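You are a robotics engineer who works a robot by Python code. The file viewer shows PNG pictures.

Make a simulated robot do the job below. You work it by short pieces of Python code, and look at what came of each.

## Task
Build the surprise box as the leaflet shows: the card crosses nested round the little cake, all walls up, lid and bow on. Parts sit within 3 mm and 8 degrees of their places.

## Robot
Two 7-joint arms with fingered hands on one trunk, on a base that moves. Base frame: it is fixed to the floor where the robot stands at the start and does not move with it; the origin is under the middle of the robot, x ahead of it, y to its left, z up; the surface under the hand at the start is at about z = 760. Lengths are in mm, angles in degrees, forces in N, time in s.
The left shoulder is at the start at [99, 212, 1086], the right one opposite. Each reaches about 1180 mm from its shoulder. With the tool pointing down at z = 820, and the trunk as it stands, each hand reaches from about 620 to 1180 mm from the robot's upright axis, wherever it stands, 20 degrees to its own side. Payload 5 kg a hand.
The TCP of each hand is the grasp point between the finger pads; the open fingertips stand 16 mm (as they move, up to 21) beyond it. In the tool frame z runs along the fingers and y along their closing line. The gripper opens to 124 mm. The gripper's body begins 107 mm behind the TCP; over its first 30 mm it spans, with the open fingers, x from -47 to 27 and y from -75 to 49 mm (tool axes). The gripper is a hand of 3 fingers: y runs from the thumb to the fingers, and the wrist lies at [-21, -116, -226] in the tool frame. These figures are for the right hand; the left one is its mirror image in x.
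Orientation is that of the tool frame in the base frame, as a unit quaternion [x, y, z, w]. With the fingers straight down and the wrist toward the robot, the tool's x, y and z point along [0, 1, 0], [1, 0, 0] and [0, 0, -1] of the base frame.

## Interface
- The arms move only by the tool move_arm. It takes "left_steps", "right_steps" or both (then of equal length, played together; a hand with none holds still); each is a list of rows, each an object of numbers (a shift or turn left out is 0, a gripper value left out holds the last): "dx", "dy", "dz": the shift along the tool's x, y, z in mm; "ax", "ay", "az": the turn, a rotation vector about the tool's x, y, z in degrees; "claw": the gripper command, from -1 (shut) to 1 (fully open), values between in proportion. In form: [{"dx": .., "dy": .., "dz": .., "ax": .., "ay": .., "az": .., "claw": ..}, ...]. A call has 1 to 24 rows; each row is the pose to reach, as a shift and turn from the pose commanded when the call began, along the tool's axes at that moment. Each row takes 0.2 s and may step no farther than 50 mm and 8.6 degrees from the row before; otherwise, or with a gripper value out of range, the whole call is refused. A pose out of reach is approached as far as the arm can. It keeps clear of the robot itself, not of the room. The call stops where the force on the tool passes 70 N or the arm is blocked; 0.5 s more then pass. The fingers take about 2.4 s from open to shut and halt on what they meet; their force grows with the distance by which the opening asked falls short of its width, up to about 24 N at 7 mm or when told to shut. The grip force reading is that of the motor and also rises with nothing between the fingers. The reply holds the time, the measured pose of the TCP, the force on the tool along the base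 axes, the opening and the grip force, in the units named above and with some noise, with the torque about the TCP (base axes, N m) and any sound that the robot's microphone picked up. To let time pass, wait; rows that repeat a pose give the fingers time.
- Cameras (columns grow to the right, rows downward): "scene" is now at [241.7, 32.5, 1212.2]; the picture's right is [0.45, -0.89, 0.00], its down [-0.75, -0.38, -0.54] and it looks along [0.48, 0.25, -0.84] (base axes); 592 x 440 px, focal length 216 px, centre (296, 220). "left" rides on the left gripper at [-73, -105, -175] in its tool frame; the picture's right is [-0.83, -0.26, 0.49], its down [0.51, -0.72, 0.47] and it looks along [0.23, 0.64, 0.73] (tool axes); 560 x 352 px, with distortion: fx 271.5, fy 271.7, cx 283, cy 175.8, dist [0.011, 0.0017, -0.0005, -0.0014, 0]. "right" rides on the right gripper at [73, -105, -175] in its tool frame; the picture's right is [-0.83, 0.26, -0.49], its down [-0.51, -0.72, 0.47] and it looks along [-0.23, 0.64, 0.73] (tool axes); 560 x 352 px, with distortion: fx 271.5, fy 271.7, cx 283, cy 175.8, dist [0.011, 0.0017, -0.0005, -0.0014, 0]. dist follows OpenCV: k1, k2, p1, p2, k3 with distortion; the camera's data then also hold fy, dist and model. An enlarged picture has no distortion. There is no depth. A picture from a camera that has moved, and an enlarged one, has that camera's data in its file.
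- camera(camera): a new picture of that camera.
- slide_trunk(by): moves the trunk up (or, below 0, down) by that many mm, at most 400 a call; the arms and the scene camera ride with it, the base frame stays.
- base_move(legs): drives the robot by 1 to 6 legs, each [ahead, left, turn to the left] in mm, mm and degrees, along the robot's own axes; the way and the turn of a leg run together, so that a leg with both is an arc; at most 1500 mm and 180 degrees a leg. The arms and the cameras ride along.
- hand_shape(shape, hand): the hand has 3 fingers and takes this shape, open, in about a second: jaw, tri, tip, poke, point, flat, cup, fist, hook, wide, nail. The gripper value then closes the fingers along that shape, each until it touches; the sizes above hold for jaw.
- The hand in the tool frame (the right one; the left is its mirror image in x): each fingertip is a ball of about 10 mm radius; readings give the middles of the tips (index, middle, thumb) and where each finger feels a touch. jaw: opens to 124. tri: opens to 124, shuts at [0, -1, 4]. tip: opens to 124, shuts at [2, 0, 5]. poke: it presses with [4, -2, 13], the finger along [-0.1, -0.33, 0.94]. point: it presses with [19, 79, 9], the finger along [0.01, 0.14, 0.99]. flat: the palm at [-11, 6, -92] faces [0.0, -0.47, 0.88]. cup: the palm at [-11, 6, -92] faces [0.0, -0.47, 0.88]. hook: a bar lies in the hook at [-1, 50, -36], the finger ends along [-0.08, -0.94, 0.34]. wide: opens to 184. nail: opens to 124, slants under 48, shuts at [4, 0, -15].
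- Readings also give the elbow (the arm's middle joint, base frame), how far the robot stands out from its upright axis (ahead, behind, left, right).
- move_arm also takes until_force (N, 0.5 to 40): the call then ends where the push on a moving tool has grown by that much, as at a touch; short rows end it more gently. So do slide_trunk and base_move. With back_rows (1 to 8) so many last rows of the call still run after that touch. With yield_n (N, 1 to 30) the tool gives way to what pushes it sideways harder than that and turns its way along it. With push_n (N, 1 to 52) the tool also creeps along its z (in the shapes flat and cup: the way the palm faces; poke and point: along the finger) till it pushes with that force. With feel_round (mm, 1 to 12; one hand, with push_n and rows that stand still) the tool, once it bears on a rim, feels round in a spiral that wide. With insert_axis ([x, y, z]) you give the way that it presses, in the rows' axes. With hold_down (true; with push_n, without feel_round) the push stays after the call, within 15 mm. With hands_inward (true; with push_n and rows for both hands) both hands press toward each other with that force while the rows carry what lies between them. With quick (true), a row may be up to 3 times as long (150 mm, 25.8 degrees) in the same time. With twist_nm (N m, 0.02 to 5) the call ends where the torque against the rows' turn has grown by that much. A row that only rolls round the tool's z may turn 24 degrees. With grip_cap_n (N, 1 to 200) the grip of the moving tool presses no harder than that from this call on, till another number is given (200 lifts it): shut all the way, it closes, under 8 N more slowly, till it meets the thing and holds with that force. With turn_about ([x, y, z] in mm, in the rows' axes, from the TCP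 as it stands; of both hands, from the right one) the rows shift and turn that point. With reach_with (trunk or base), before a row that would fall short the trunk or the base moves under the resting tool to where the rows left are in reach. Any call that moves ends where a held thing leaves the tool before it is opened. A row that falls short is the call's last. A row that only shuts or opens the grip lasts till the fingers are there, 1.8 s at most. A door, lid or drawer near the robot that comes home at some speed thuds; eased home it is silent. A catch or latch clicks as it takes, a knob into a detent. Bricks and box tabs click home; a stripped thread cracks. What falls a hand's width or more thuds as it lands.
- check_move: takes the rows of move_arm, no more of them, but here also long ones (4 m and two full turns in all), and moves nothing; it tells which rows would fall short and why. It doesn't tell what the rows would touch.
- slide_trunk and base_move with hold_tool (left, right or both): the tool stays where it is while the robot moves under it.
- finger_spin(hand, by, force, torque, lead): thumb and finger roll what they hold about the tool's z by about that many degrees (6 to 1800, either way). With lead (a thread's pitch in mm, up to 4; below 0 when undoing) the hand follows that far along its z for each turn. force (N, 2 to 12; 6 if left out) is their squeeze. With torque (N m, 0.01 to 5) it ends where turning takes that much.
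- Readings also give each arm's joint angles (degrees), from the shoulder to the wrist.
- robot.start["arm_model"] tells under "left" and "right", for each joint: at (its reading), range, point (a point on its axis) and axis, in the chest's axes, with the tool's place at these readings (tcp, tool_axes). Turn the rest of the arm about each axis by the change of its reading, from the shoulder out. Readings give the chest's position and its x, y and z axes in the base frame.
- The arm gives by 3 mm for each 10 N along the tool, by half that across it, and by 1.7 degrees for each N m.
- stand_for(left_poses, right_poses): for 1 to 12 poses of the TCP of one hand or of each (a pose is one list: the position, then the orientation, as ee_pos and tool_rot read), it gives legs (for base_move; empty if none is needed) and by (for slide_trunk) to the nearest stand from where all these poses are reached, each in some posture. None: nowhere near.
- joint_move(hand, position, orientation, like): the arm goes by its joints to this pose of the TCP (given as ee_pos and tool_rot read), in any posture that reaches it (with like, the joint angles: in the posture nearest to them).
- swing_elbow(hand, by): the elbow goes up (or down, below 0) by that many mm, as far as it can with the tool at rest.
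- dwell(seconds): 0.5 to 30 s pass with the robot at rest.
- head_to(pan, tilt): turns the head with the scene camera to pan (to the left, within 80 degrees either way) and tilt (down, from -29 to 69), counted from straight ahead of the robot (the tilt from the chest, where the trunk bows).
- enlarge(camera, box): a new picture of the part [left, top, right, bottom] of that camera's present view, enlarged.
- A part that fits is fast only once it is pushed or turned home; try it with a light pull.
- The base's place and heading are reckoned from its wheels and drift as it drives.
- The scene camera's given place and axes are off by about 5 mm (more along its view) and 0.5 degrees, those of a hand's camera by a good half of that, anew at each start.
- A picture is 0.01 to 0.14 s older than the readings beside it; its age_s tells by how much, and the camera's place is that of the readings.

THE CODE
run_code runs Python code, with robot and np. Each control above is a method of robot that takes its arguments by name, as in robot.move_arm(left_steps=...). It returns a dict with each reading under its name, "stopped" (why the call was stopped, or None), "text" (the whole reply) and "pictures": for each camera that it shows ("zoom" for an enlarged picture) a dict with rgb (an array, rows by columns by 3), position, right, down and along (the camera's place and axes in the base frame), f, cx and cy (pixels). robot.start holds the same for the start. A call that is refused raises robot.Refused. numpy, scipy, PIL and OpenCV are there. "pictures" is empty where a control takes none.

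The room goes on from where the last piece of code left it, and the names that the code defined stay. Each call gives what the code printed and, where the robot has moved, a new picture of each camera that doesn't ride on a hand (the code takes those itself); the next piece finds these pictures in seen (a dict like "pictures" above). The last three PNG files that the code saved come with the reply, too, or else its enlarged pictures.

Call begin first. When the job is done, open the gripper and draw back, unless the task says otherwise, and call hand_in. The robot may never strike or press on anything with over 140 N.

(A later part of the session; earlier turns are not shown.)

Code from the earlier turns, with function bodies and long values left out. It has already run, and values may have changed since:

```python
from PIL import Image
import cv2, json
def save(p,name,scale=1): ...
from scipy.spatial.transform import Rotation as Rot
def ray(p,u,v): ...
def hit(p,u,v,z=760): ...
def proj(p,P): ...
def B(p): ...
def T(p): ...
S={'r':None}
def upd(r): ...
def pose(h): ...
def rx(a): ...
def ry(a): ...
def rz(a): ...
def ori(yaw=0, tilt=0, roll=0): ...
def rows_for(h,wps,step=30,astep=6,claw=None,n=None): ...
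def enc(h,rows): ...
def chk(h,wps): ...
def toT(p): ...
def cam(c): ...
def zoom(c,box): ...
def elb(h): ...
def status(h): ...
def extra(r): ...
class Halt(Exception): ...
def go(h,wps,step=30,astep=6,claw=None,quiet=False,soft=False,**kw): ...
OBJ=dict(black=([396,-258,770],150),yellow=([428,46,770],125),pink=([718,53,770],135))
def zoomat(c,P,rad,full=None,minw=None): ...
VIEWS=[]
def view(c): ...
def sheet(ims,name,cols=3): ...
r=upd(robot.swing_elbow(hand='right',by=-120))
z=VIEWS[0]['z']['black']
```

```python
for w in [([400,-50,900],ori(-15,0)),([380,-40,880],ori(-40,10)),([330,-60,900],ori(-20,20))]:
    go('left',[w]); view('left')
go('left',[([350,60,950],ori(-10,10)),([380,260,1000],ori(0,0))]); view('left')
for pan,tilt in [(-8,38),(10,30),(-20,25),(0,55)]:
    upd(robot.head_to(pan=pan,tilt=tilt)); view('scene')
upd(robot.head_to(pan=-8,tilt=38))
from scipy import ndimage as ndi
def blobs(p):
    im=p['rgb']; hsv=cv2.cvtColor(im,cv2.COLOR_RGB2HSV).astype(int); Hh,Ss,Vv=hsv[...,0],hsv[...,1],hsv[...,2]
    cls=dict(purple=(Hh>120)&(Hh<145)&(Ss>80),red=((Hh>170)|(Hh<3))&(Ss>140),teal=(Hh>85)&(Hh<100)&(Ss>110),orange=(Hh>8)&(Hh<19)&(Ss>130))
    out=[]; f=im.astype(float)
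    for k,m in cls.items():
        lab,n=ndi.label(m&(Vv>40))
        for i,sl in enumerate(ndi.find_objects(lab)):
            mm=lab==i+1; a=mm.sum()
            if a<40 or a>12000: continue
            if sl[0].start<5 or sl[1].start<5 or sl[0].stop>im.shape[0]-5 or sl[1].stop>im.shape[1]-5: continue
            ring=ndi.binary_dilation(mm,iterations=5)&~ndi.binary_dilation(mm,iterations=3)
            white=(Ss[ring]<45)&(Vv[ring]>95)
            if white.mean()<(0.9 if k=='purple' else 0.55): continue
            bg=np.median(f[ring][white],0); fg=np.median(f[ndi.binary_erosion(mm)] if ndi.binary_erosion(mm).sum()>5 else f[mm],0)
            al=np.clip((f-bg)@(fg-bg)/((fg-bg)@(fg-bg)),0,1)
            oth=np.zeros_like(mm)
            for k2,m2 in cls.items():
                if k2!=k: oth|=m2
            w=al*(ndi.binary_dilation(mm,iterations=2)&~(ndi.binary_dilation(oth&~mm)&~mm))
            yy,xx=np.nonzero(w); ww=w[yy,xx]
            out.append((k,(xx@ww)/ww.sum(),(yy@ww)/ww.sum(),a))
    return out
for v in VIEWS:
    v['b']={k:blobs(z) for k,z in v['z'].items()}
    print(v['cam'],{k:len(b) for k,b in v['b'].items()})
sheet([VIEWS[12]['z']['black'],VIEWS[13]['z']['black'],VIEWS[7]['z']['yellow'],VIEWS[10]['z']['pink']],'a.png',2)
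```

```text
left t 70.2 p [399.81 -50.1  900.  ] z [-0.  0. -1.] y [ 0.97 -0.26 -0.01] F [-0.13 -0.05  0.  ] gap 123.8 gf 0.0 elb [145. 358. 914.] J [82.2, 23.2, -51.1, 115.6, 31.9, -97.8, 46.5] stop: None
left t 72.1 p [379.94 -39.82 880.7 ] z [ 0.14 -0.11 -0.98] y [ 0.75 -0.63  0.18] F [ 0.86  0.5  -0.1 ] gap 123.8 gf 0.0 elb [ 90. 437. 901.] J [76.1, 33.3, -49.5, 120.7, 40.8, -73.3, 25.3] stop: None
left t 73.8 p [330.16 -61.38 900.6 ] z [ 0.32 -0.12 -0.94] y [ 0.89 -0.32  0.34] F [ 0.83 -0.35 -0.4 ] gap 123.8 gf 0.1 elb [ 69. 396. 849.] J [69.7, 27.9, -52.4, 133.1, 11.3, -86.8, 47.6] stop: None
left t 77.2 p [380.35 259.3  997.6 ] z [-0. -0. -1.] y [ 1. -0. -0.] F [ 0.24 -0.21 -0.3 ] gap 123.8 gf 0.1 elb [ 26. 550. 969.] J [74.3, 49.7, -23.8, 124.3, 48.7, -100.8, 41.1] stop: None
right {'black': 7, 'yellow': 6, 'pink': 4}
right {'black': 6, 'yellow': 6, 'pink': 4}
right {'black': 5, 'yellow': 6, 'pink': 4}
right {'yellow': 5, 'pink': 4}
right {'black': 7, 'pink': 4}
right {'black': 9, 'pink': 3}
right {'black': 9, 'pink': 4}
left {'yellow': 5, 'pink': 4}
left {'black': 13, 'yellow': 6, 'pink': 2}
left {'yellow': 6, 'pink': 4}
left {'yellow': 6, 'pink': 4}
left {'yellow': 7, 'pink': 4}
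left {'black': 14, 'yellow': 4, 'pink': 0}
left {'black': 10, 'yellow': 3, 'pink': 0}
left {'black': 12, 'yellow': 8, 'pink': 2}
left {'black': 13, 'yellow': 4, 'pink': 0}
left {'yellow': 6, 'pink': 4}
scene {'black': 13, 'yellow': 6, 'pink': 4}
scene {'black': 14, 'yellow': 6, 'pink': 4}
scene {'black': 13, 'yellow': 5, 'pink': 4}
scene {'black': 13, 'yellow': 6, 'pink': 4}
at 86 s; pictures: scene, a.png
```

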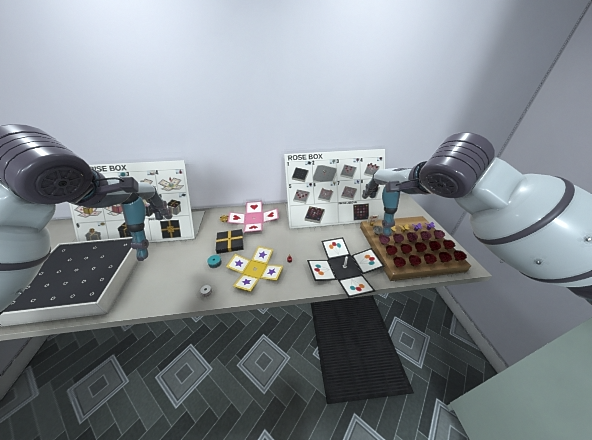

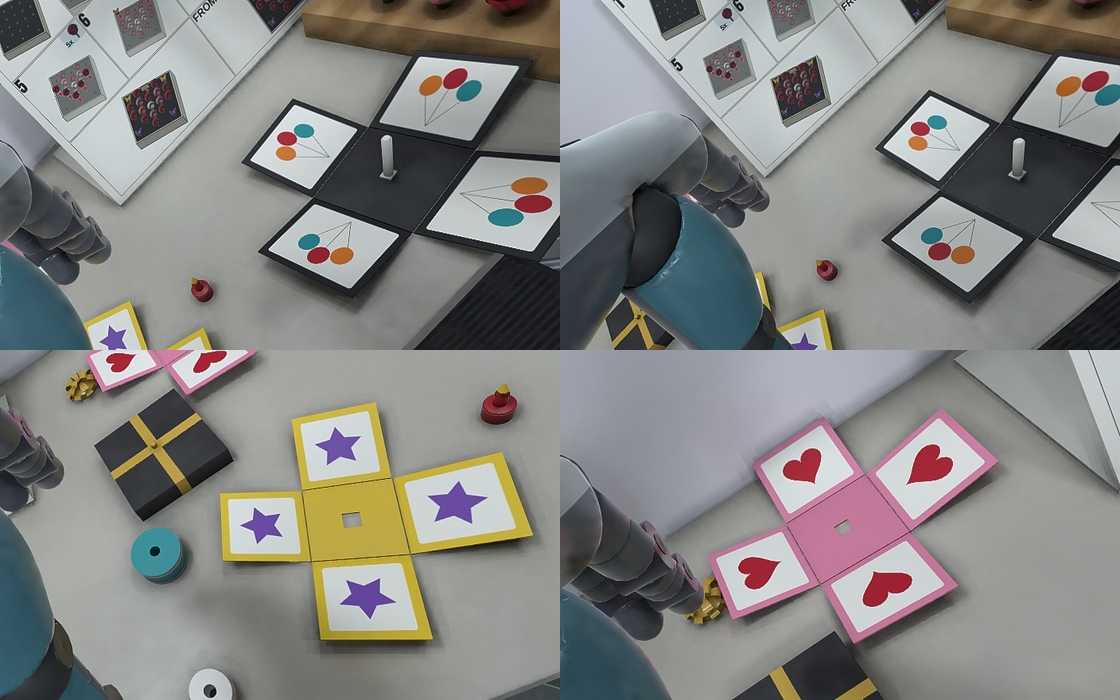

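```python
from scipy.optimize import least_squares
# seed points from last scene view
seed=[]
v=VIEWS[-4]
for k,z in v['z'].items():
    for (c,x,y,a) in v['b'][k]:
        P=hit(z,x,y,783 if k=='black' else 778)
        want={'black':('red','teal','orange'),'yellow':('purple',),'pink':('red',)}[k]
        d=np.linalg.norm(P[:2]-OBJ[k][0][:2])
        if c in want and 45<d<135: seed.append((k,c,P))
for s_ in seed: print(s_)
CAL={c:np.zeros(6) for c in ('left','right','scene')}
def corr(p,c,x=None):
    x=CAL[c] if x is None else x
    Rc=np.stack([p['right'],p['down'],p['along']],1)
    q=dict(p); q['position']=p['position']+Rc@x[:3]
    R2=Rc@Rot.from_rotvec(np.radians(x[3:6])).as_matrix()
    q['right'],q['down'],q['along']=R2.T
    return q
PTS=np.array([s_[2] for s_ in seed])
def assoc(tol):
    obs=[]
    for vi,v in enumerate(VIEWS):
        for k,z in v['z'].items():
            zc=corr(z,v['cam'])
            for j,(kk,c,_) in enumerate(seed):
                if kk!=k: continue
                uv=proj(zc,PTS[j])[0]; d=(PTS[j]-zc['position'])@zc['along']
                cand=[(np.hypot(b[1]-uv[0],b[2]-uv[1])*d/z['f'],b) for b in v['b'][k] if b[0]==c]
                if cand:
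                    e,b=min(cand,key=lambda t:t[0])
                    if e<tol: obs.append((vi,k,j,b[1],b[2],d))
    return obs
def res(x,obs):
    cal=dict(left=x[:6],right=x[6:12],scene=x[12:18]); P=x[18:].reshape(-1,3); out=[]; cache={}
    for vi,k,j,u,w,d in obs:
        v=VIEWS[vi]
        if (vi,k) not in cache: cache[vi,k]=corr(v['z'][k],v['cam'],cal[v['cam']])
        z=cache[vi,k]; q=P[j]-z['position']; dd=q@z['along']
        out+= [(q@z['right']/dd*z['f']+z['cx']-PXO-u)*d/z['f'],(q@z['down']/dd*z['f']+z['cy']-PXO-w)*d/z['f']]
    pri=np.r_[x[:3]/3,x[3:6]/.3,x[6:9]/3,x[9:12]/.3,x[12:15]/5,x[15:18]/.5]*0.25
    return np.r_[out,pri]
for PXO in (0.0,0.5):
  for tol in (15,2):
    obs=assoc(tol)
    sol=least_squares(res,np.r_[CAL['left'],CAL['right'],CAL['scene'],PTS.ravel()],args=(obs,),loss='soft_l1',f_scale=0.3)
    x=sol.x; CAL=dict(left=x[:6],right=x[6:12],scene=x[12:18]); PTS=x[18:].reshape(-1,3)
    e=sol.fun[:-18].reshape(-1,2); print(PXO,len(obs),'median',np.median(np.linalg.norm(e,axis=1)),'cost',sol.cost,CAL)
for vi in range(len(VIEWS)):
    m=[i for i,o in enumerate(obs) if o[0]==vi]; print(vi,VIEWS[vi]['cam'],len(m),e[m].mean(0),e[m].std(0))
for s_,P in zip(seed,PTS): print(s_[:2],P)
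```

```text
('black', 'red', array([ 485.3 , -246.38,  783.  ]))
('black', 'red', array([ 397.6 , -352.89,  783.  ]))
('black', 'red', array([ 378.31, -158.65,  783.  ]))
('black', 'red', array([ 290.64, -265.18,  783.  ]))
('black', 'teal', array([ 476.17, -260.87,  783.  ]))
('black', 'teal', array([ 380.46, -344.54,  783.  ]))
('black', 'teal', array([ 392.02, -165.21,  783.  ]))
('black', 'teal', array([ 296.37, -248.96,  783.  ]))
('black', 'orange', array([ 473.26, -231.9 ,  783.  ]))
('black', 'orange', array([ 409.5 , -341.73,  783.  ]))
('black', 'orange', array([ 362.99, -168.02,  783.  ]))
('black', 'orange', array([ 299.22, -277.96,  783.  ]))
('yellow', 'purple', array([473.25,  15.25, 778.  ]))
('yellow', 'purple', array([444.98,  94.  , 778.  ]))
('yellow', 'purple', array([394.24, -12.82, 778.  ]))
('yellow', 'purple', array([366.06,  65.93, 778.  ]))
('pink', 'red', array([777.46,  47.41, 778.  ]))
('pink', 'red', array([702.66, -25.76, 778.  ]))
('pink', 'red', array([703.76, 121.81, 778.  ]))
('pink', 'red', array([629.22,  48.7 , 778.  ]))
0.0 239 median 0.39625951603949455 cost 26.066752325689258 {'left': array([-3.44,  0.16, -4.65, -0.16,  0.12,  0.2 ]), 'right': array([ 5.57, -0.62,  0.67, -0.61, -0.07, -0.06]), 'scene': array([ 1.65, -9.62, -3.82, -0.27, -0.31, -0.17])}
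0.0 262 median 0.49359003902775556 cost 33.73716478955955 {'left': array([-4.08,  0.86, -3.76, -0.16,  0.2 ,  0.1 ]), 'right': array([ 5.36, -0.9 ,  0.75, -0.6 , -0.11, -0.14]), 'scene': array([ 1.86, -9.78, -3.74, -0.3 , -0.36, -0.18])}
0.5 264 median 0.4726156196913667 cost 34.97646152249744 {'left': array([-4.35,  0.43, -4.09, -0.17,  0.18,  0.11]), 'right': array([ 4.87, -1.16,  0.79, -0.6 , -0.1 , -0.14]), 'scene': array([ 1.52, -9.96, -3.73, -0.3 , -0.35, -0.18])}
0.5 259 median 0.4519560110068747 cost 32.1649149696473 {'left': array([-4.47,  0.68, -3.62, -0.13,  0.21,  0.09]), 'right': array([ 5.01, -1.01,  0.96, -0.58, -0.11, -0.13]), 'scene': array([ 1.63, -9.99, -3.7 , -0.3 , -0.36, -0.18])}
0 right 15 [-0.6   0.61] [0.16 0.24]
1 right 14 [ 0.02 -0.45] [0.22 0.33]
2 right 11 [ 0.29 -0.3 ] [0.19 0.29]
3 right 7 [-0.11  0.58] [0.18 0.39]
4 right 11 [ 0.83 -0.36] [0.11 0.17]
5 right 12 [ 0.06 -0.24] [0.19 0.16]
6 right 13 [-0.11  0.53] [0.09 0.16]
7 left 8 [-0.24  0.67] [0.17 0.28]
8 left 14 [ 0.37 -0.38] [0.21 0.09]
9 left 8 [ 1.21 -0.78] [0.13 0.39]
10 left 6 [-0.7  -0.02] [0.14 0.4 ]
11 left 8 [-0.57  0.25] [0.36 0.21]
12 left 14 [-0.55  0.2 ] [0.3  0.32]
13 left 9 [-0.59 -0.67] [0.36 0.21]
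14 left 13 [0.1  0.19] [0.21 0.16]
15 left 9 [0.72 1.09] [0.19 0.18]
16 left 7 [ 0.67 -0.27] [0.15 0.15]
17 scene 20 [0.01 0.09] [0.14 0.1 ]
18 scene 20 [-0.09 -0.07] [0.07 0.13]
19 scene 20 [-0.    0.02] [0.09 0.18]
20 scene 20 [ 0.15 -0.02] [0.27 0.08]
('black', 'red') [ 501.74 -249.91  773.99]
('black', 'red') [ 412.58 -360.2   774.19]
('black', 'red') [ 391.44 -160.39  774.77]
('black', 'red') [ 301.99 -270.58  775.15]
('black', 'teal') [ 494.56 -265.78  771.8 ]
('black', 'teal') [ 396.73 -352.93  772.08]
('black', 'teal') [ 407.29 -167.57  772.55]
('black', 'teal') [ 309.32 -254.94  772.73]
('black', 'orange') [ 491.61 -235.98  771.68]
('black', 'orange') [ 426.58 -349.95  771.82]
('black', 'orange') [ 377.43 -170.67  772.63]
('black', 'orange') [ 312.26 -284.63  772.93]
('yellow', 'purple') [489.03  19.23 768.07]
('yellow', 'purple') [459.25 100.25 768.68]
('yellow', 'purple') [408.01 -10.22 768.27]
('yellow', 'purple') [378.6   70.93 768.47]
('pink', 'red') [798.31  54.07 768.99]
('pink', 'red') [722.3  -21.49 769.13]
('pink', 'red') [722.37 129.95 769.56]
('pink', 'red') [646.62  54.5  769.77]
at 86 s; pictures: none, as the robot has not moved
```

```python
def proj(p,P):
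    P=np.atleast_2d(np.array(P,float))-np.array(p['position'])
    c=np.stack([P@np.array(p['right']),P@np.array(p['down']),P@np.array(p['along'])],1)
    x=c[:,0]/c[:,2]; y=c[:,1]/c[:,2]
    if p.get('dist') is not None:
        k1,k2,p1_,p2_,k3=p['dist']; r2=x*x+y*y; g=1+k1*r2+k2*r2*r2
        x,y=x*g+2*p1_*x*y+p2_*(r2+2*x*x), y*g+p1_*(r2+2*y*y)+2*p2_*x*y
    return np.stack([x*p['f']+p['cx']-0.5,y*p.get('fy',p['f'])+p['cy']-0.5],1)
_ray=ray
def ray(p,u,v): return _ray(p,u+0.5,v+0.5)
def cam(c): 
    q=corr(toT(robot.camera(camera=c)['pictures'][c]),c); q['cam']=c; return q
def zoom(c,box):
    q=corr(toT(robot.enlarge(camera=c,box=[float(b) for b in box])['pictures']['zoom']),c); q['cam']=c; return q
for v in VIEWS:
    v['c']={k:corr(z,v['cam']) for k,z in v['z'].items()}; v['fc']=corr(v['full'],v['cam'])
def tri(*obs):
    A=np.zeros((3,3)); b=np.zeros(3); rs=[]
    for p,u,w in obs:
        o,d=ray(p,u,w); M=np.eye(3)-np.outer(d,d); A+=M; b+=M@o; rs.append((o,M))
    X=np.linalg.solve(A,b); return X,[round(float(np.linalg.norm(M@(X-o))),2) for o,M in rs]
def edgefit(model,x0,pics,free=None,rng=(6,4,2.5,1.5),spacing=3.0,verbose=True,prior=None,minc=4):
    # model(x)-> array (n,2,3) of segments; rng search range in mm
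    x0=np.array(x0,float); x=x0.copy(); free=np.arange(len(x)) if free is None else np.array(free)
    ims=[cv2.GaussianBlur(p['rgb'].astype(np.float32),(0,0),0.8) for p in pics]
    segs=np.array(model(x)); si=[]; tt=[]
    for i,s_ in enumerate(segs):
        L=np.linalg.norm(s_[1]-s_[0]); n=max(1,int(L/spacing)); 
        for t in (np.arange(n)+.5)/n*0.86+0.07: si.append(i); tt.append(t)
    si=np.array(si); tt=np.array(tt)[:,None]
    def pts(x):
        s_=np.array(model(x)); return s_[si,0]*(1-tt)+s_[si,1]*tt, s_[si,1]-s_[si,0]
    for rg in rng:
        P,D=pts(x); D=D/np.linalg.norm(D,axis=1)[:,None]; M=[]
        for p,im in zip(pics,ims):
            uv=proj(p,P); t2=proj(p,P+D*0.5)-uv; t2/=np.linalg.norm(t2,axis=1)[:,None]+1e-9; nn=np.stack([-t2[:,1],t2[:,0]],1)
            sc=((P-p['position'])@p['along'])/p['f']
            k=np.linspace(-1,1,41); off=k[None,:]*np.maximum(rg/sc,1.5)[:,None]
            X=uv[:,None,:]+off[...,None]*nn[:,None,:]
            def smp(X): return cv2.remap(im,X[...,0].astype(np.float32),X[...,1].astype(np.float32),cv2.INTER_LINEAR)
            g=np.linalg.norm(smp(X+0.7*nn[:,None,:])-smp(X-0.7*nn[:,None,:]),axis=2)
            gw=g*np.exp(-0.5*k**2)[None,:]; j=gw.argmax(1); ii=np.arange(len(j))
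            jj=np.clip(j,1,39); a,b,c=g[ii,jj-1],g[ii,jj],g[ii,jj+1]; sub=np.clip(0.5*(a-c)/(a-2*b+c-1e-6),-1,1)
            o=(k[jj]+sub*0.05)*np.maximum(rg/sc,1.5)
            H,W=im.shape[:2]
            ok=(j>0)&(j<40)&(b>minc)&(uv[:,0]>3)&(uv[:,0]<W-4)&(uv[:,1]>3)&(uv[:,1]<H-4)&(sc>0)
            if 'mask' in p: ok&=p['mask'][np.clip(uv[:,1].astype(int),0,H-1),np.clip(uv[:,0].astype(int),0,W-1)]
            M.append((ok,uv+o[:,None]*nn,nn,sc))
        def rs(y):
            xx=x.copy(); xx[free]=y; P,_=pts(xx); out=[]
            for p,(ok,tg,nn,sc) in zip(pics,M): out.append((((proj(p,P[ok])-tg[ok])*nn[ok]).sum(1))*sc[ok])
            out.append((y-x0[free])*(0.01 if prior is None else np.array(prior)[free]))
            return np.concatenate(out)
        sol=least_squares(rs,x[free],loss='cauchy',f_scale=max(rg/6,0.2)); x[free]=sol.x
    if verbose: print('fit',x,'n',len(sol.fun),'med',round(float(np.median(np.abs(sol.fun))),2))
    return x
def draw(p,segs,sc=2,col=(0,255,0),pts=None):
    im=cv2.resize(p['rgb'],None,fx=sc,fy=sc,interpolation=cv2.INTER_CUBIC)
    for s_ in (segs if segs is not None else []):
        a=proj(p,np.linspace(s_[0],s_[1],5)); a=((a+0.5)*sc-0.5)*16
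        if np.abs(a).max()<1e6: cv2.polylines(im,[a.astype(np.int32)],False,col,1,cv2.LINE_AA,4)
    for P in (pts if pts is not None else []):
        a=((proj(p,P)[0]+0.5)*sc-0.5); cv2.drawMarker(im,(int(a[0]),int(a[1])),(255,0,255),cv2.MARKER_CROSS,12,1)
    return im
def crossgeom(x):
    # u,v,z,yaw,a(half),h,w(half),4 angles,hole half,margin side, margin bottom, margin top, roll,pitch
    c=np.array(x[:3]); R=rx(x[15])@ry(x[16])@rz(x[3]); a,h,w=x[4:7]; fl=[]
    for k in range(4):
        Rk=R@rz(90*k); n=Rk[:,0]; t=Rk[:,1]; up=Rk[:,2]; an=np.radians(x[7+k])
        fl.append((c+n*a,n*np.cos(an)+up*np.sin(an),t))
    return c,R,fl
def cross(x,hole=True,panel=True,flaps=(0,1,2,3)):
    c,R,fl=crossgeom(x); a,h,w=x[4:7]; ms,mb,mt=x[12:15]; s_=[]
    for k,(o,d,t) in enumerate(fl):
        if k in flaps:
            s_+=[(o+t*w,o+t*w+d*h),(o-t*w,o-t*w+d*h),(o+t*w+d*h,o-t*w+d*h)]
            if panel:
                q=[o+t*(w-ms)+d*mb,o+t*(w-ms)+d*(h-mt),o-t*(w-ms)+d*(h-mt),o-t*(w-ms)+d*mb]
                s_+=[(q[i],q[(i+1)%4]) for i in range(4)]
        if hole:
            n=(R@rz(90*k))[:,0]; s_.append((c+n*x[11]+t*x[11],c+n*x[11]-t*x[11]))
    return np.array(s_)
y=VIEWS[7]['c']['yellow']; print([hit(y,u,v-350,758) for u,v in [(303,491),(393,477),(413,553),(312,561),(342,513),(362,526)]])
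y=VIEWS[10]['c']['pink']; print([hit(y,u-560,v-350,758) for u,v in [(785,521),(866,474),(908,529),(821,585),(834,525),(852,528)]])
y=VIEWS[12]['c']['black']; print([hit(y,u,v,760) for u,v in [(373,125),(476,149),(415,234),(313,195)]])
```

```text
[array([474.85,  58.38, 758.  ]), array([450.26,   2.21, 758.  ]), array([394.41,  27.27, 758.  ]), array([420.45,  84.15, 758.  ]), array([443.29,  46.18, 758.  ]), array([427.33,  41.24, 758.  ])]
[array([764.75,  90.63, 758.  ]), array([760.78,  15.05, 758.  ]), array([688.92,  16.06, 758.  ]), array([685.16,  91.34, 758.  ]), array([731.13,  58.66, 758.  ]), array([718.38,  48.5 , 758.  ])]
[array([ 448.01, -304.  ,  760.  ]), array([ 362.03, -310.89,  760.  ]), array([ 350.57, -221.1 ,  760.  ]), array([ 442.84, -214.22,  760.  ])]
at 86 s; pictures: none, as the robot has not moved
```

```python
def pics(k,idx=None): return [v['c'][k] for i,v in enumerate(VIEWS) if k in v['c'] and (idx is None or i in idx)]
fr=list(range(15))
XY=edgefit(cross,[433.7,45,758,-20,31,62,30,18,18,18,18,5.5,5,5,5,0,0],pics('yellow',[0,1,2,7,8,9,11,16,17,18]),fr,rng=(4,3,2,1.5,1.5))
XP=edgefit(cross,[722.4,54.2,758,0,37.5,75,37,18,18,18,18,5.5,5,5,5,0,0],pics('pink',[0,1,2,7,9,10,16,17,18]),fr,rng=(4,3,2,1.5,1.5))
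XK=edgefit(lambda x:cross(x,hole=False),[402,-260.2,758,6,44,88,43,15,15,15,15,5.5,6,6,6,0,0],pics('black',[5,6,8,12,13,14,15,17,18]),[i for i in fr if i!=11],rng=(4,3,2,1.5,1.5))
sheet([draw(VIEWS[7]['c']['yellow'],cross(XY)),draw(VIEWS[10]['c']['pink'],cross(XP)),draw(VIEWS[12]['c']['black'],cross(XK)),draw(VIEWS[5]['c']['black'],cross(XK))],'a.png',2)
```

```text
fit [434.32  45.24 760.64 -22.55  30.83  62.55  27.26  13.03  13.6   14.09
  13.83   5.99  -0.03   5.85   6.16   0.     0.  ] n 4876 med 0.43
fit [722.86  54.08 759.99  -0.24  38.63  71.6   37.21  13.76  13.49  13.78
  14.27   5.85   5.83   5.05   6.03   0.     0.  ] n 5713 med 0.26
fit [ 402.03 -260.28  948.38    5.92  822.76 -715.17   42.78   13.57   13.55
   13.52   13.54    5.5     4.44 -794.4     4.72    0.      0.  ] n 4017 med 0.3
at 86 s; pictures: none, as the robot has not moved
```

```python
XY=edgefit(cross,[434,45.2,760.2,-21,32,61,31,13.7,13.7,13.7,13.7,5.8,5,5,5,0,0],pics('yellow',[0,1,2,7,8,9,11,16,17,18]),[i for i in fr if i!=2],rng=(3,2,1.5,1.5,1.5))
XK=edgefit(lambda x:cross(x,hole=False),[402,-260.2,760.2,5.9,44,85,43,13.5,13.5,13.5,13.5,5.5,5,5,5,0,0],pics('black',[5,6,8,12,13,14,15,17,18]),[i for i in fr if i not in(2,11)],rng=(3,2,1.5,1.5))
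sheet([draw(VIEWS[7]['c']['yellow'],cross(XY)),draw(VIEWS[10]['c']['pink'],cross(XP)),draw(VIEWS[12]['c']['black'],cross(XK)),draw(VIEWS[5]['c']['black'],cross(XK))],'a.png',2)
```

```text
fit [434.4   45.24 760.2  -22.55  29.53  63.91  27.28  13.09  13.62  14.08
  13.87   5.98  -0.01   7.18   6.18   0.     0.  ] n 4964 med 0.43
fit [ 402.09 -260.25  760.2     5.9    42.59   82.73   44.24   13.15   13.58
   14.3    13.86    5.5     5.89    8.05    0.      0.      0.  ] n 5874 med 0.26
at 86 s; pictures: none, as the robot has not moved
```

View /workdir/runs/start0/a.png

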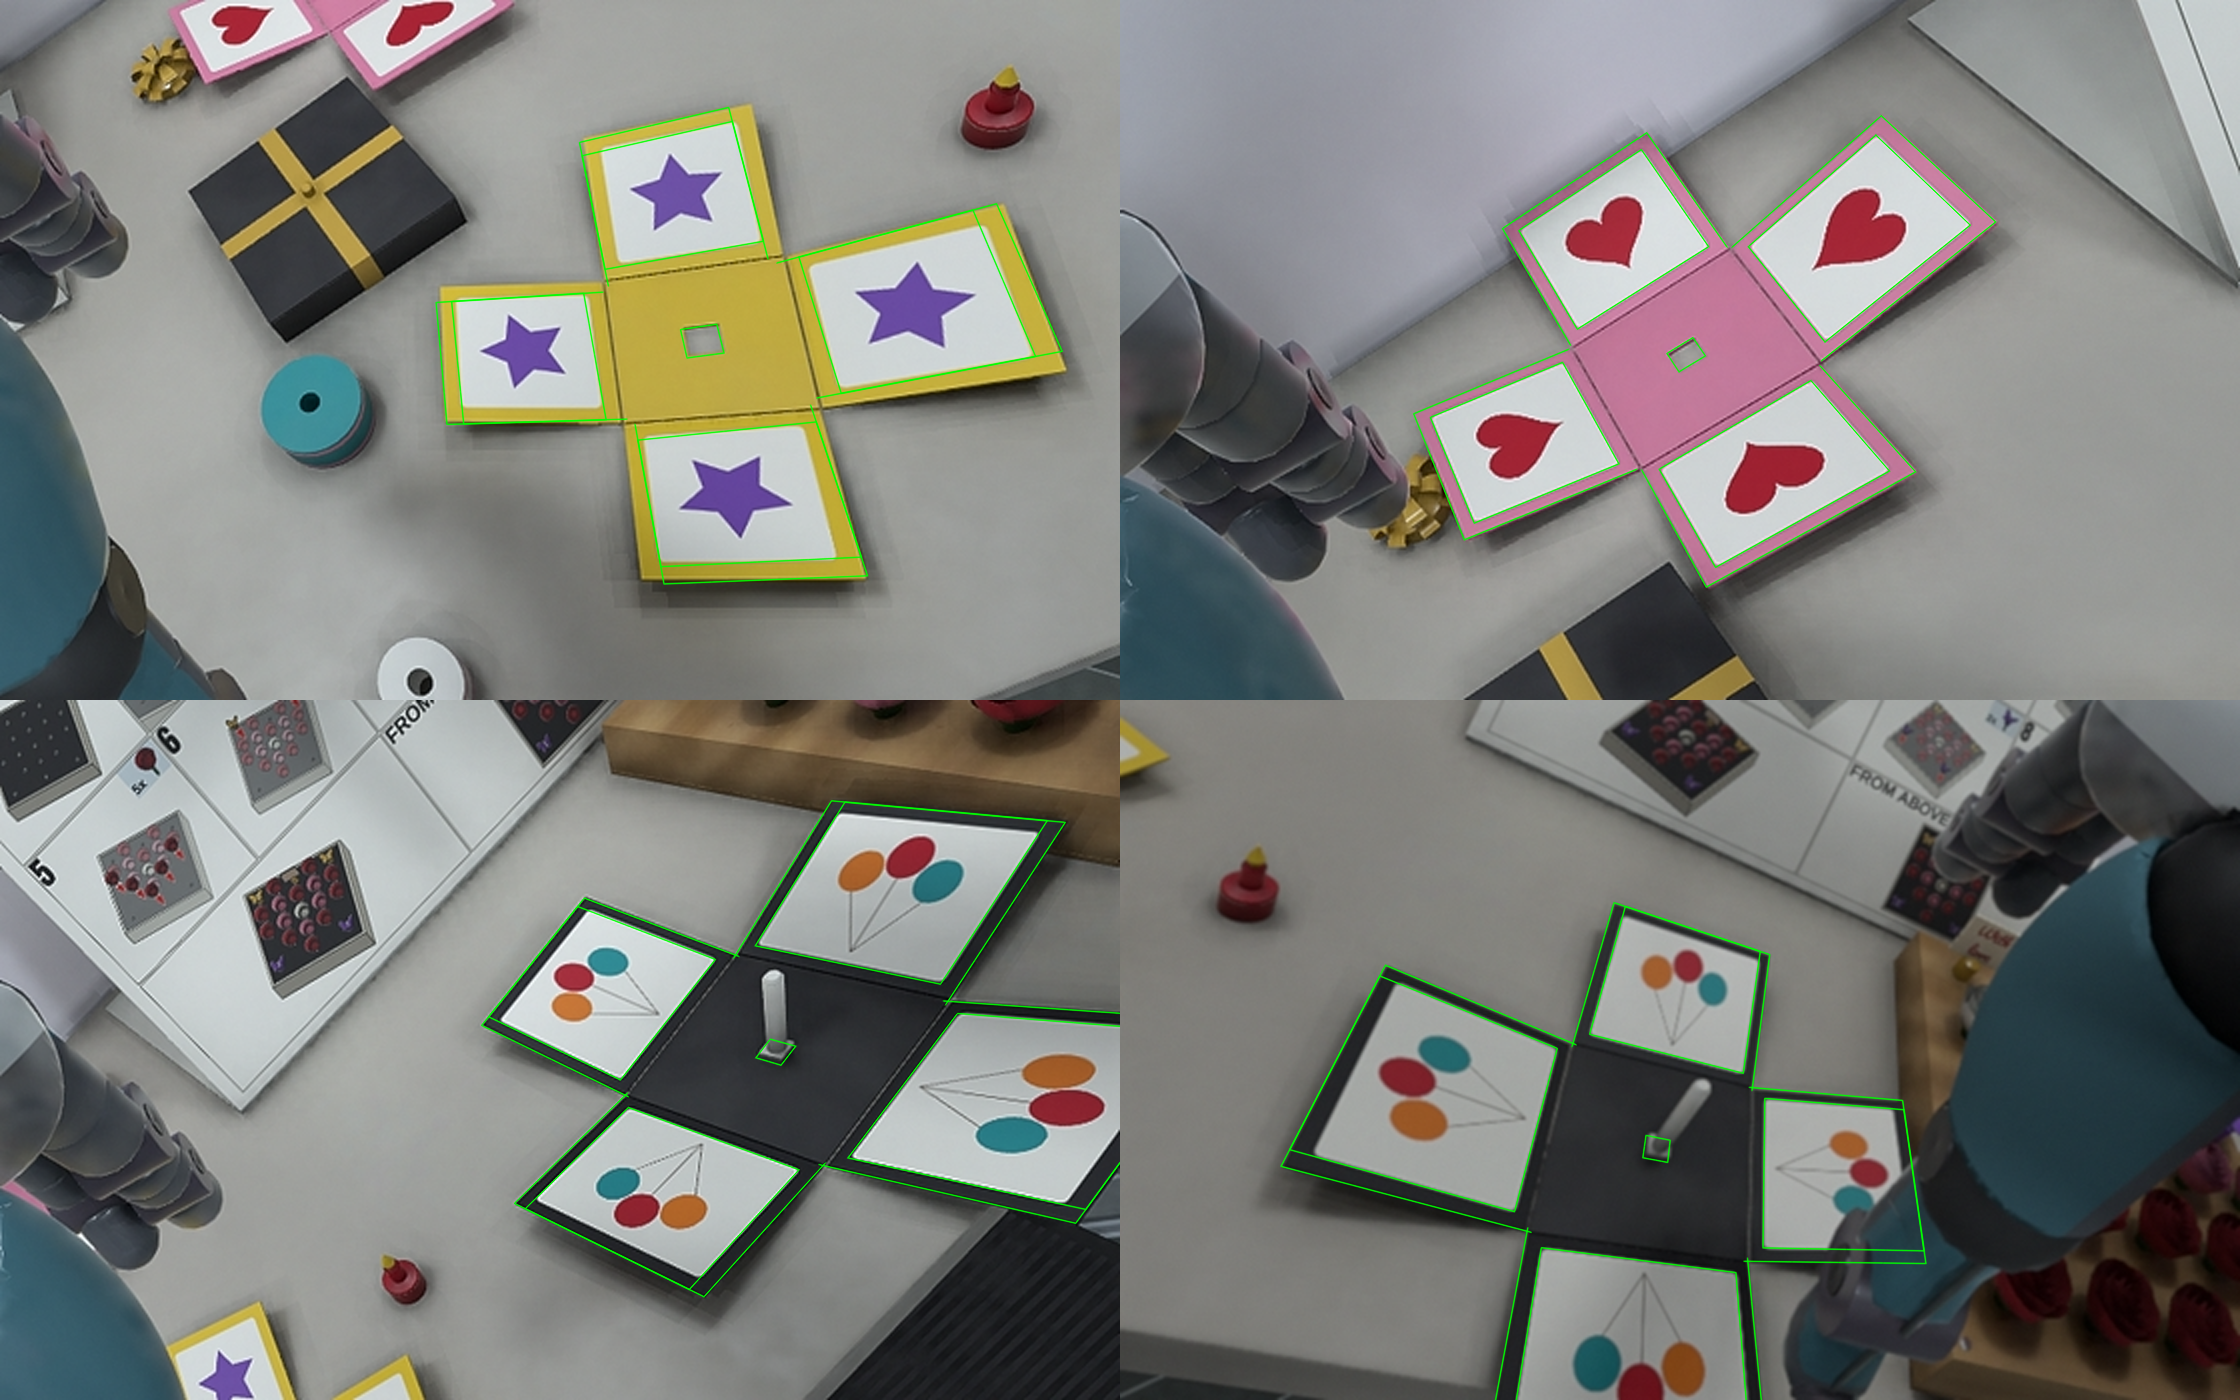

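```python
f2=[0,1,2,3,4,5,6,7,8,9,10]
XY=edgefit(cross,[433.7,45,760.2,-25,31,62,30.2,13.7,13.7,13.7,13.7,5.8,6,6,6,0,0],pics('yellow',[0,1,2,7,8,9,11,16,17,18]),f2+[11],rng=(2,1.5,1.5,1.5))
XP=edgefit(cross,[722.8,54.1,760.2,-0.2,38,72,37.2,13.7,13.7,13.7,13.7,5.8,6,6,6,0,0],pics('pink',[0,1,2,7,9,10,16,17,18]),f2+[11],rng=(2,1.5,1.5))
XK=edgefit(lambda x:cross(x,hole=False),[402,-260.2,760.2,5.9,45,80,44.2,13.7,13.7,13.7,13.7,5.5,6,6,6,0,0],pics('black',[5,6,8,12,13,14,15,17,18]),f2,rng=(2,1.5,1.5))
go('left',[([400,250,900],ori(0,10))])
f=cam('left'); Z1={k:zoomat('left',P,r_,f) for k,P,r_ in [('teal',[478,188,772],40),('white',[362,195,770],40),('lid',[575,140,775],80),('bow',[726,185,770],45)]}
f=cam('right'); Z1['post']=zoomat('right',[402,-260,785],40,f); Z1['candle']=zoomat('right',[455,-76,775],35,f)
sheet([z for z in Z1.values() if z is not None],'a.png',3)
f=cam('scene'); Z2={k:zoomat('scene',P,r_,f) for k,P,r_ in [('teal',[478,188,772],40),('white',[362,195,770],40),('lid',[575,140,775],80),('bow',[726,185,770],45),('post',[402,-260,785],40),('candle',[455,-76,775],35)]}
sheet([z for z in Z2.values()],'b.png',3)
```

```text
fit [434.85  45.21 759.91 -25.07  30.69  62.58  30.26  13.37  13.72  14.07
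  13.9    5.93   6.     6.     6.     0.     0.  ] n 4876 med 0.24
fit [722.99  54.11 759.67  -0.24  37.72  72.55  37.29  13.73  13.49  13.78
  14.2    5.87   6.     6.     6.     0.     0.  ] n 5404 med 0.27
fit [ 402.08 -260.26  760.68    5.93   44.59   80.65   44.31   13.29   13.74
   14.25   13.74    5.5     6.      6.      6.      0.      0.  ] n 5611 med 0.26
left t 87.1 p [400.95 250.23 902.3 ] z [ 0.17  0.   -0.99] y [0.99 0.   0.17] F [-0.59  0.9   0.4 ] gap 123.8 gf 0.1 elb [-36. 558. 921.] J [60.6, 51.1, -26.1, 126.8, 32.1, -83.3, 44.0] stop: None
at 87 s; pictures: scene, a.png, b.png
```

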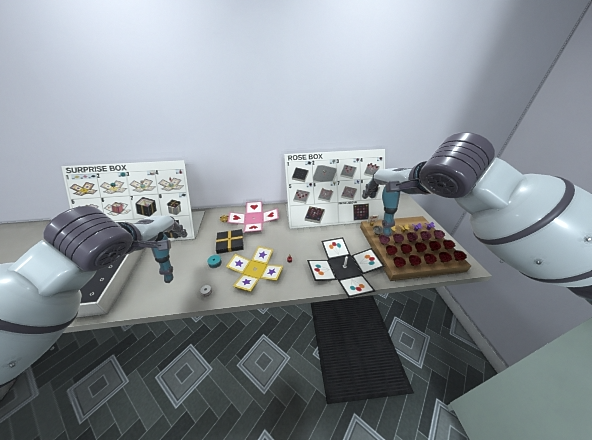

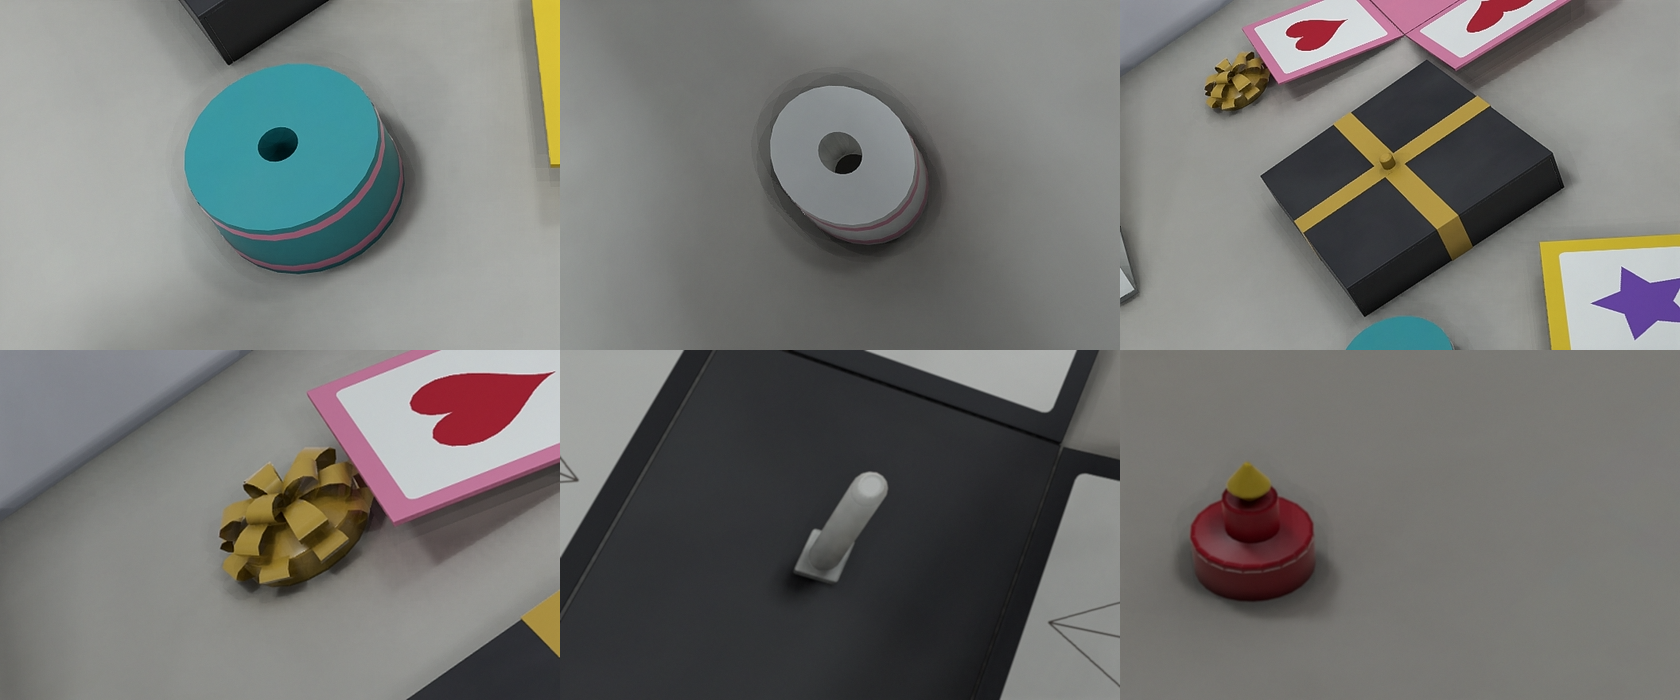

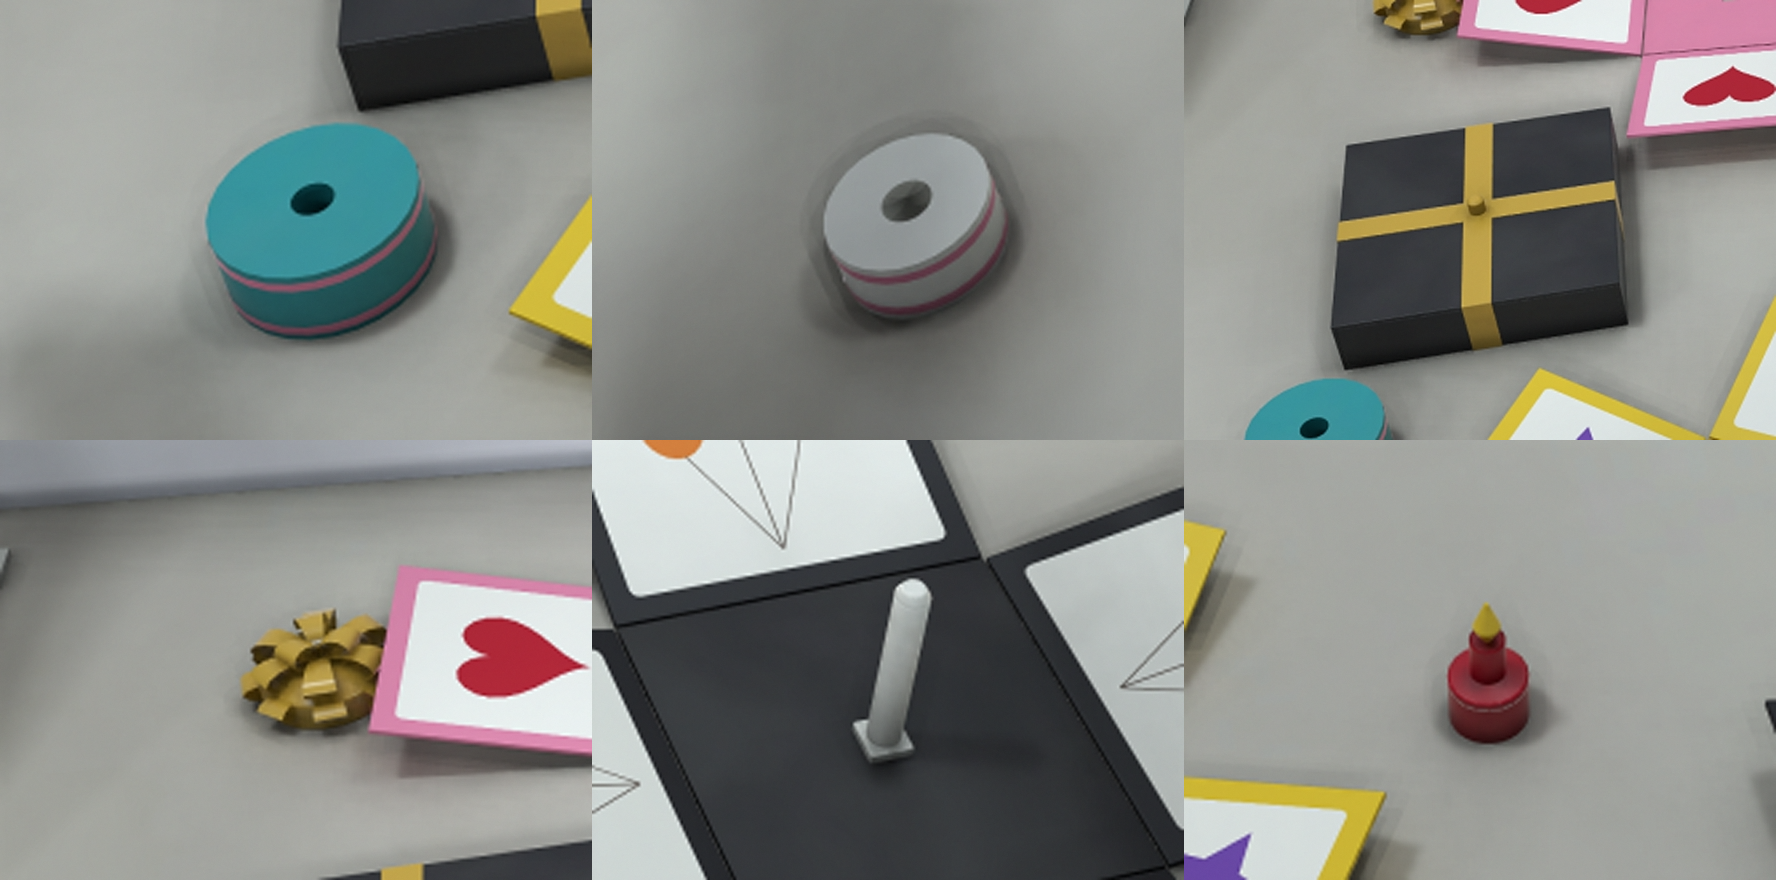

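```python
print('teal top',tri((Z1['teal'],278,144),(Z2['teal'],312,198)))
print('white top',tri((Z1['white'],840-560,152),(Z2['white'],906-592,200)))
print('lid peg top',tri((Z1['lid'],1386-1120,159),(Z2['lid'],1476-1184,203)))
for a,b in [((1261,176),(1346,145)),((1426,61),(1610,108)),((1552,153),(1624,283)),((1355,281),(1332,329)),((1365,315),(1345,369)),((1563,186),(1628,324))]:
    print('lid corner',tri((Z1['lid'],a[0]-1120,a[1]),(Z2['lid'],b[0]-1184,b[1])))
print('post top',tri((Z1['post'],872-560,486-350),(Z2['post'],912-592,589-440)))
print('key corner',tri((Z1['post'],795-560,571-350),(Z2['post'],868-592,759-440)),tri((Z1['post'],837-560,581-350),(Z2['post'],913-592,749-440)),tri((Z1['post'],815-560,531-350),(Z2['post'],853-592,723-440)))
print('flame tip',tri((Z1['candle'],1247-1120,463-350),(Z2['candle'],1486-1184,603-440)))
print('bow top',tri((Z1['bow'],278,497-350),(Z2['bow'],315,650-440)))
def cyl(c,r,z0,z1,p,n=24,top=True,bottom=True,sides=True,topfull=True):
    a0=np.arctan2(*(p['position'][:2]-c[:2])[::-1]); s_=[]
    d=np.linalg.norm(p['position'][:2]-c[:2]); hw=np.arccos(min(1,r/d))
    def P(a,z): return np.array([c[0]+r*np.cos(a),c[1]+r*np.sin(a),z])
    if top:
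        A=np.linspace(0,2*np.pi,n+1); s_+=[(P(A[i],z1),P(A[i+1],z1)) for i in range(n)]
    if bottom:
        A=np.linspace(a0-hw,a0+hw,n//2+1); s_+=[(P(A[i],z0),P(A[i+1],z0)) for i in range(n//2)]
    if sides: s_+=[(P(a0+s*hw,z0),P(a0+s*hw,z1)) for s in (-1,1)]
    return s_
def mmpp(p,P): return ((np.array(P)-p['position'])@p['along'])/p['f']
print('post dia',36*mmpp(Z2['post'],[402,-260,800]),'candle dia',81*mmpp(Z2['candle'],[462,-72,770]),'stem',34*mmpp(Z2['candle'],[462,-72,778]))
print('peg dia',15*mmpp(Z2['lid'],[575,140,785]),'bow',150*mmpp(Z2['bow'],[726,185,770]))
```

```text
teal top (array([481.62, 185.19, 777.74]), [0.56, 0.56])
white top (array([365.43, 192.65, 773.62]), [0.24, 0.24])
lid peg top (array([578.82, 142.07, 783.86]), [1.01, 1.01])
lid corner (array([620.41, 194.64, 781.23]), [0.65, 0.65])
lid corner (array([632.18,  98.27, 778.7 ]), [0.96, 0.96])
lid corner (array([538.14,  88.03, 776.  ]), [0.93, 0.93])
lid corner (array([516.08, 181.72, 789.89]), [1.78, 1.78])
lid corner (array([525.97, 185.79, 758.87]), [0.83, 0.83])
lid corner (array([535.3 ,  89.04, 758.41]), [0.97, 0.97])
post top (array([ 404.05, -260.86,  807.22]), [0.06, 0.06])
key corner (array([ 398.17, -256.3 ,  760.52]), [0.17, 0.17]) (array([ 399.14, -266.14,  761.34]), [0.2, 0.2]) (array([ 407.39, -255.62,  761.57]), [0.06, 0.06])
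flame tip (array([456.56, -75.98, 794.33]), [0.41, 0.41])
bow top (array([727.27, 181.58, 776.26]), [1.44, 1.44])
post dia 7.500507971681285 candle dia 17.94453592475746 stem 7.48368545449215
peg dia 5.423719985256604 bow 40.97432815866281
at 87 s; pictures: none, as the robot has not moved
```

```python
def grip(h,gap=None,claw=None,rows=1,**kw):
    c=claw if claw is not None else gap/62.0-1
    r=upd(robot.move_arm(**{h+'_steps':[dict(claw=float(np.clip(c,-1,1)))]*rows},**kw)); extra(r); return r
def tips(h):
    p,R=pose(h); return p+np.array(S['r'][h+'_fingertips'])@R.T
for g in (100,90,75,60,44,30,15,0):
    r=grip('left',g,rows=2); print(g,r['left_finger_gap'],r['left_fingertips'],r['left_grip_force'])
r=grip('left',92,rows=2)
print(chk('left',[([600,140,900],ori(0,0,13.7)),([723,140,800],ori(0,0,13.7)),([723,140,775],ori(0,0,13.7)),([600,140,900],ori(0,0,13.7)),([393,-172,850],ori(6,0,13.7)),([393,-172,780],ori(6,0,13.7))]))
print(ori(0,0,13.7))
```

```text
>> left_mean force: [0.19, -0.19, -0.05] | right_mean force: [0.09, -0.24, 0.11]
100 101.2 [[-7.8, 59.1, 5.1], [14.7, 58.8, 5.6], [-0.2, -60.2, 4.4]] 0.1
  >> left_mean force: [0.0, -0.11, 0.1] | right_mean force: [-0.23, -0.03, 0.11]
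90 90.7 [[-7.8, 54.2, 5.2], [14.7, 53.7, 5.1], [0.0, -55.6, 4.6]] 0.0
  >> left_mean force: [-0.21, 0.1, -0.29] | right_mean force: [-0.23, -0.08, -0.08]
75 75.9 [[-8.5, 47.2, 5.6], [14.5, 46.8, 4.4], [0.5, -47.8, 3.3]] 0.0
  >> left_mean force: [-0.01, 0.07, -0.17] | right_mean force: [-0.1, 0.19, 0.1]
60 60.1 [[-7.5, 40.4, 5.1], [15.1, 39.3, 4.8], [-0.2, -40.8, 4.3]] 0.1
  >> left_mean force: [-0.09, 0.01, 0.18] | right_mean force: [-0.04, -0.08, 0.25]
44 45.5 [[-8.1, 31.5, 4.9], [14.8, 32.3, 5.2], [0.5, -32.9, 2.7]] 0.1
  >> left_mean force: [-0.09, -0.12, -0.22] | right_mean force: [-0.07, 0.01, -0.11]
30 28.6 [[-8.2, 23.6, 5.1], [15.8, 23.1, 4.6], [-0.1, -26.2, 4.0]] 0.1
  >> left_mean force: [-0.09, -0.04, -0.02] | right_mean force: [-0.17, 0.1, -0.13]
15 14.8 [[-8.5, 14.7, 5.2], [15.2, 17.1, 4.4], [-0.5, -14.1, 1.1]] 0.0
  >> left_mean force: [-0.06, 0.02, -0.16] | right_mean force: [0.05, 0.13, -0.17]
0 0.0 [[-11.4, 3.6, 5.3], [15.3, 2.1, 3.6], [-0.9, -3.7, 1.9]] 23.9
  >> left_mean force: [0.03, 0.04, -0.03] | right_mean force: [0.0, 0.08, -0.02]
every row is in reach
left fingertips at the last pose, as now bent (base frame): [[478.0, 16.0, 774.0], [468.0, 36.0, 779.0], [376.0, -32.0, 778.0]]
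[[ 0.    1.    0.  ]
 [ 0.97  0.    0.24]
 [ 0.24  0.   -0.97]]
at 99 s; pictures: scene
```

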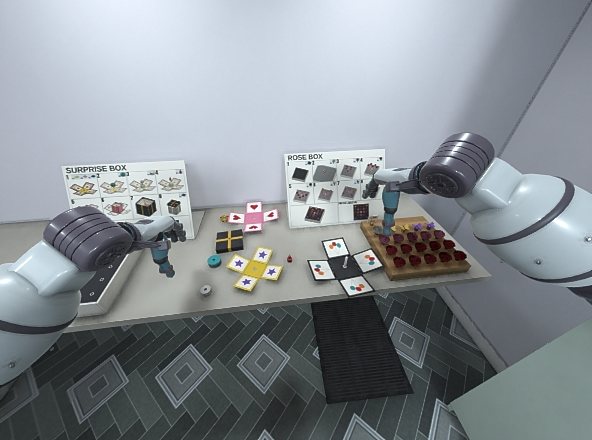

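```python
Rg=ori(-0.2,0,13.7)
go('left',[([560,150,900],Rg),([723,130,850],Rg)])
def settle(): return upd(robot.dwell(seconds=0.5))
settle()
def handmask(p,h):
    return p
f=cam('left'); z=zoomat('left',[723,70,765],110,f)
X1=edgefit(cross,XP,[z],[0,1,3],rng=(3,2,1.5))
sheet([draw(f,cross(X1)),draw(z,cross(X1),pts=tips('left'))],'a.png',1)
```

```text
left t 102.1 p [723.33 130.33 850.5 ] z [-0.    0.24 -0.97] y [ 1.   -0.01 -0.  ] F [-0.22 -0.01  0.5 ] gap 91.1 gf 0.1 elb [216. 290. 993.] J [95.2, 14.1, -46.5, 58.4, 20.3, -76.2, 24.3] stop: None
fit [722.49  54.33 759.67  -0.14  37.72  72.55  37.29  13.73  13.49  13.78
  14.2    5.87   6.     6.     6.     0.     0.  ] n 574 med 0.12
at 103 s; pictures: scene, a.png
```

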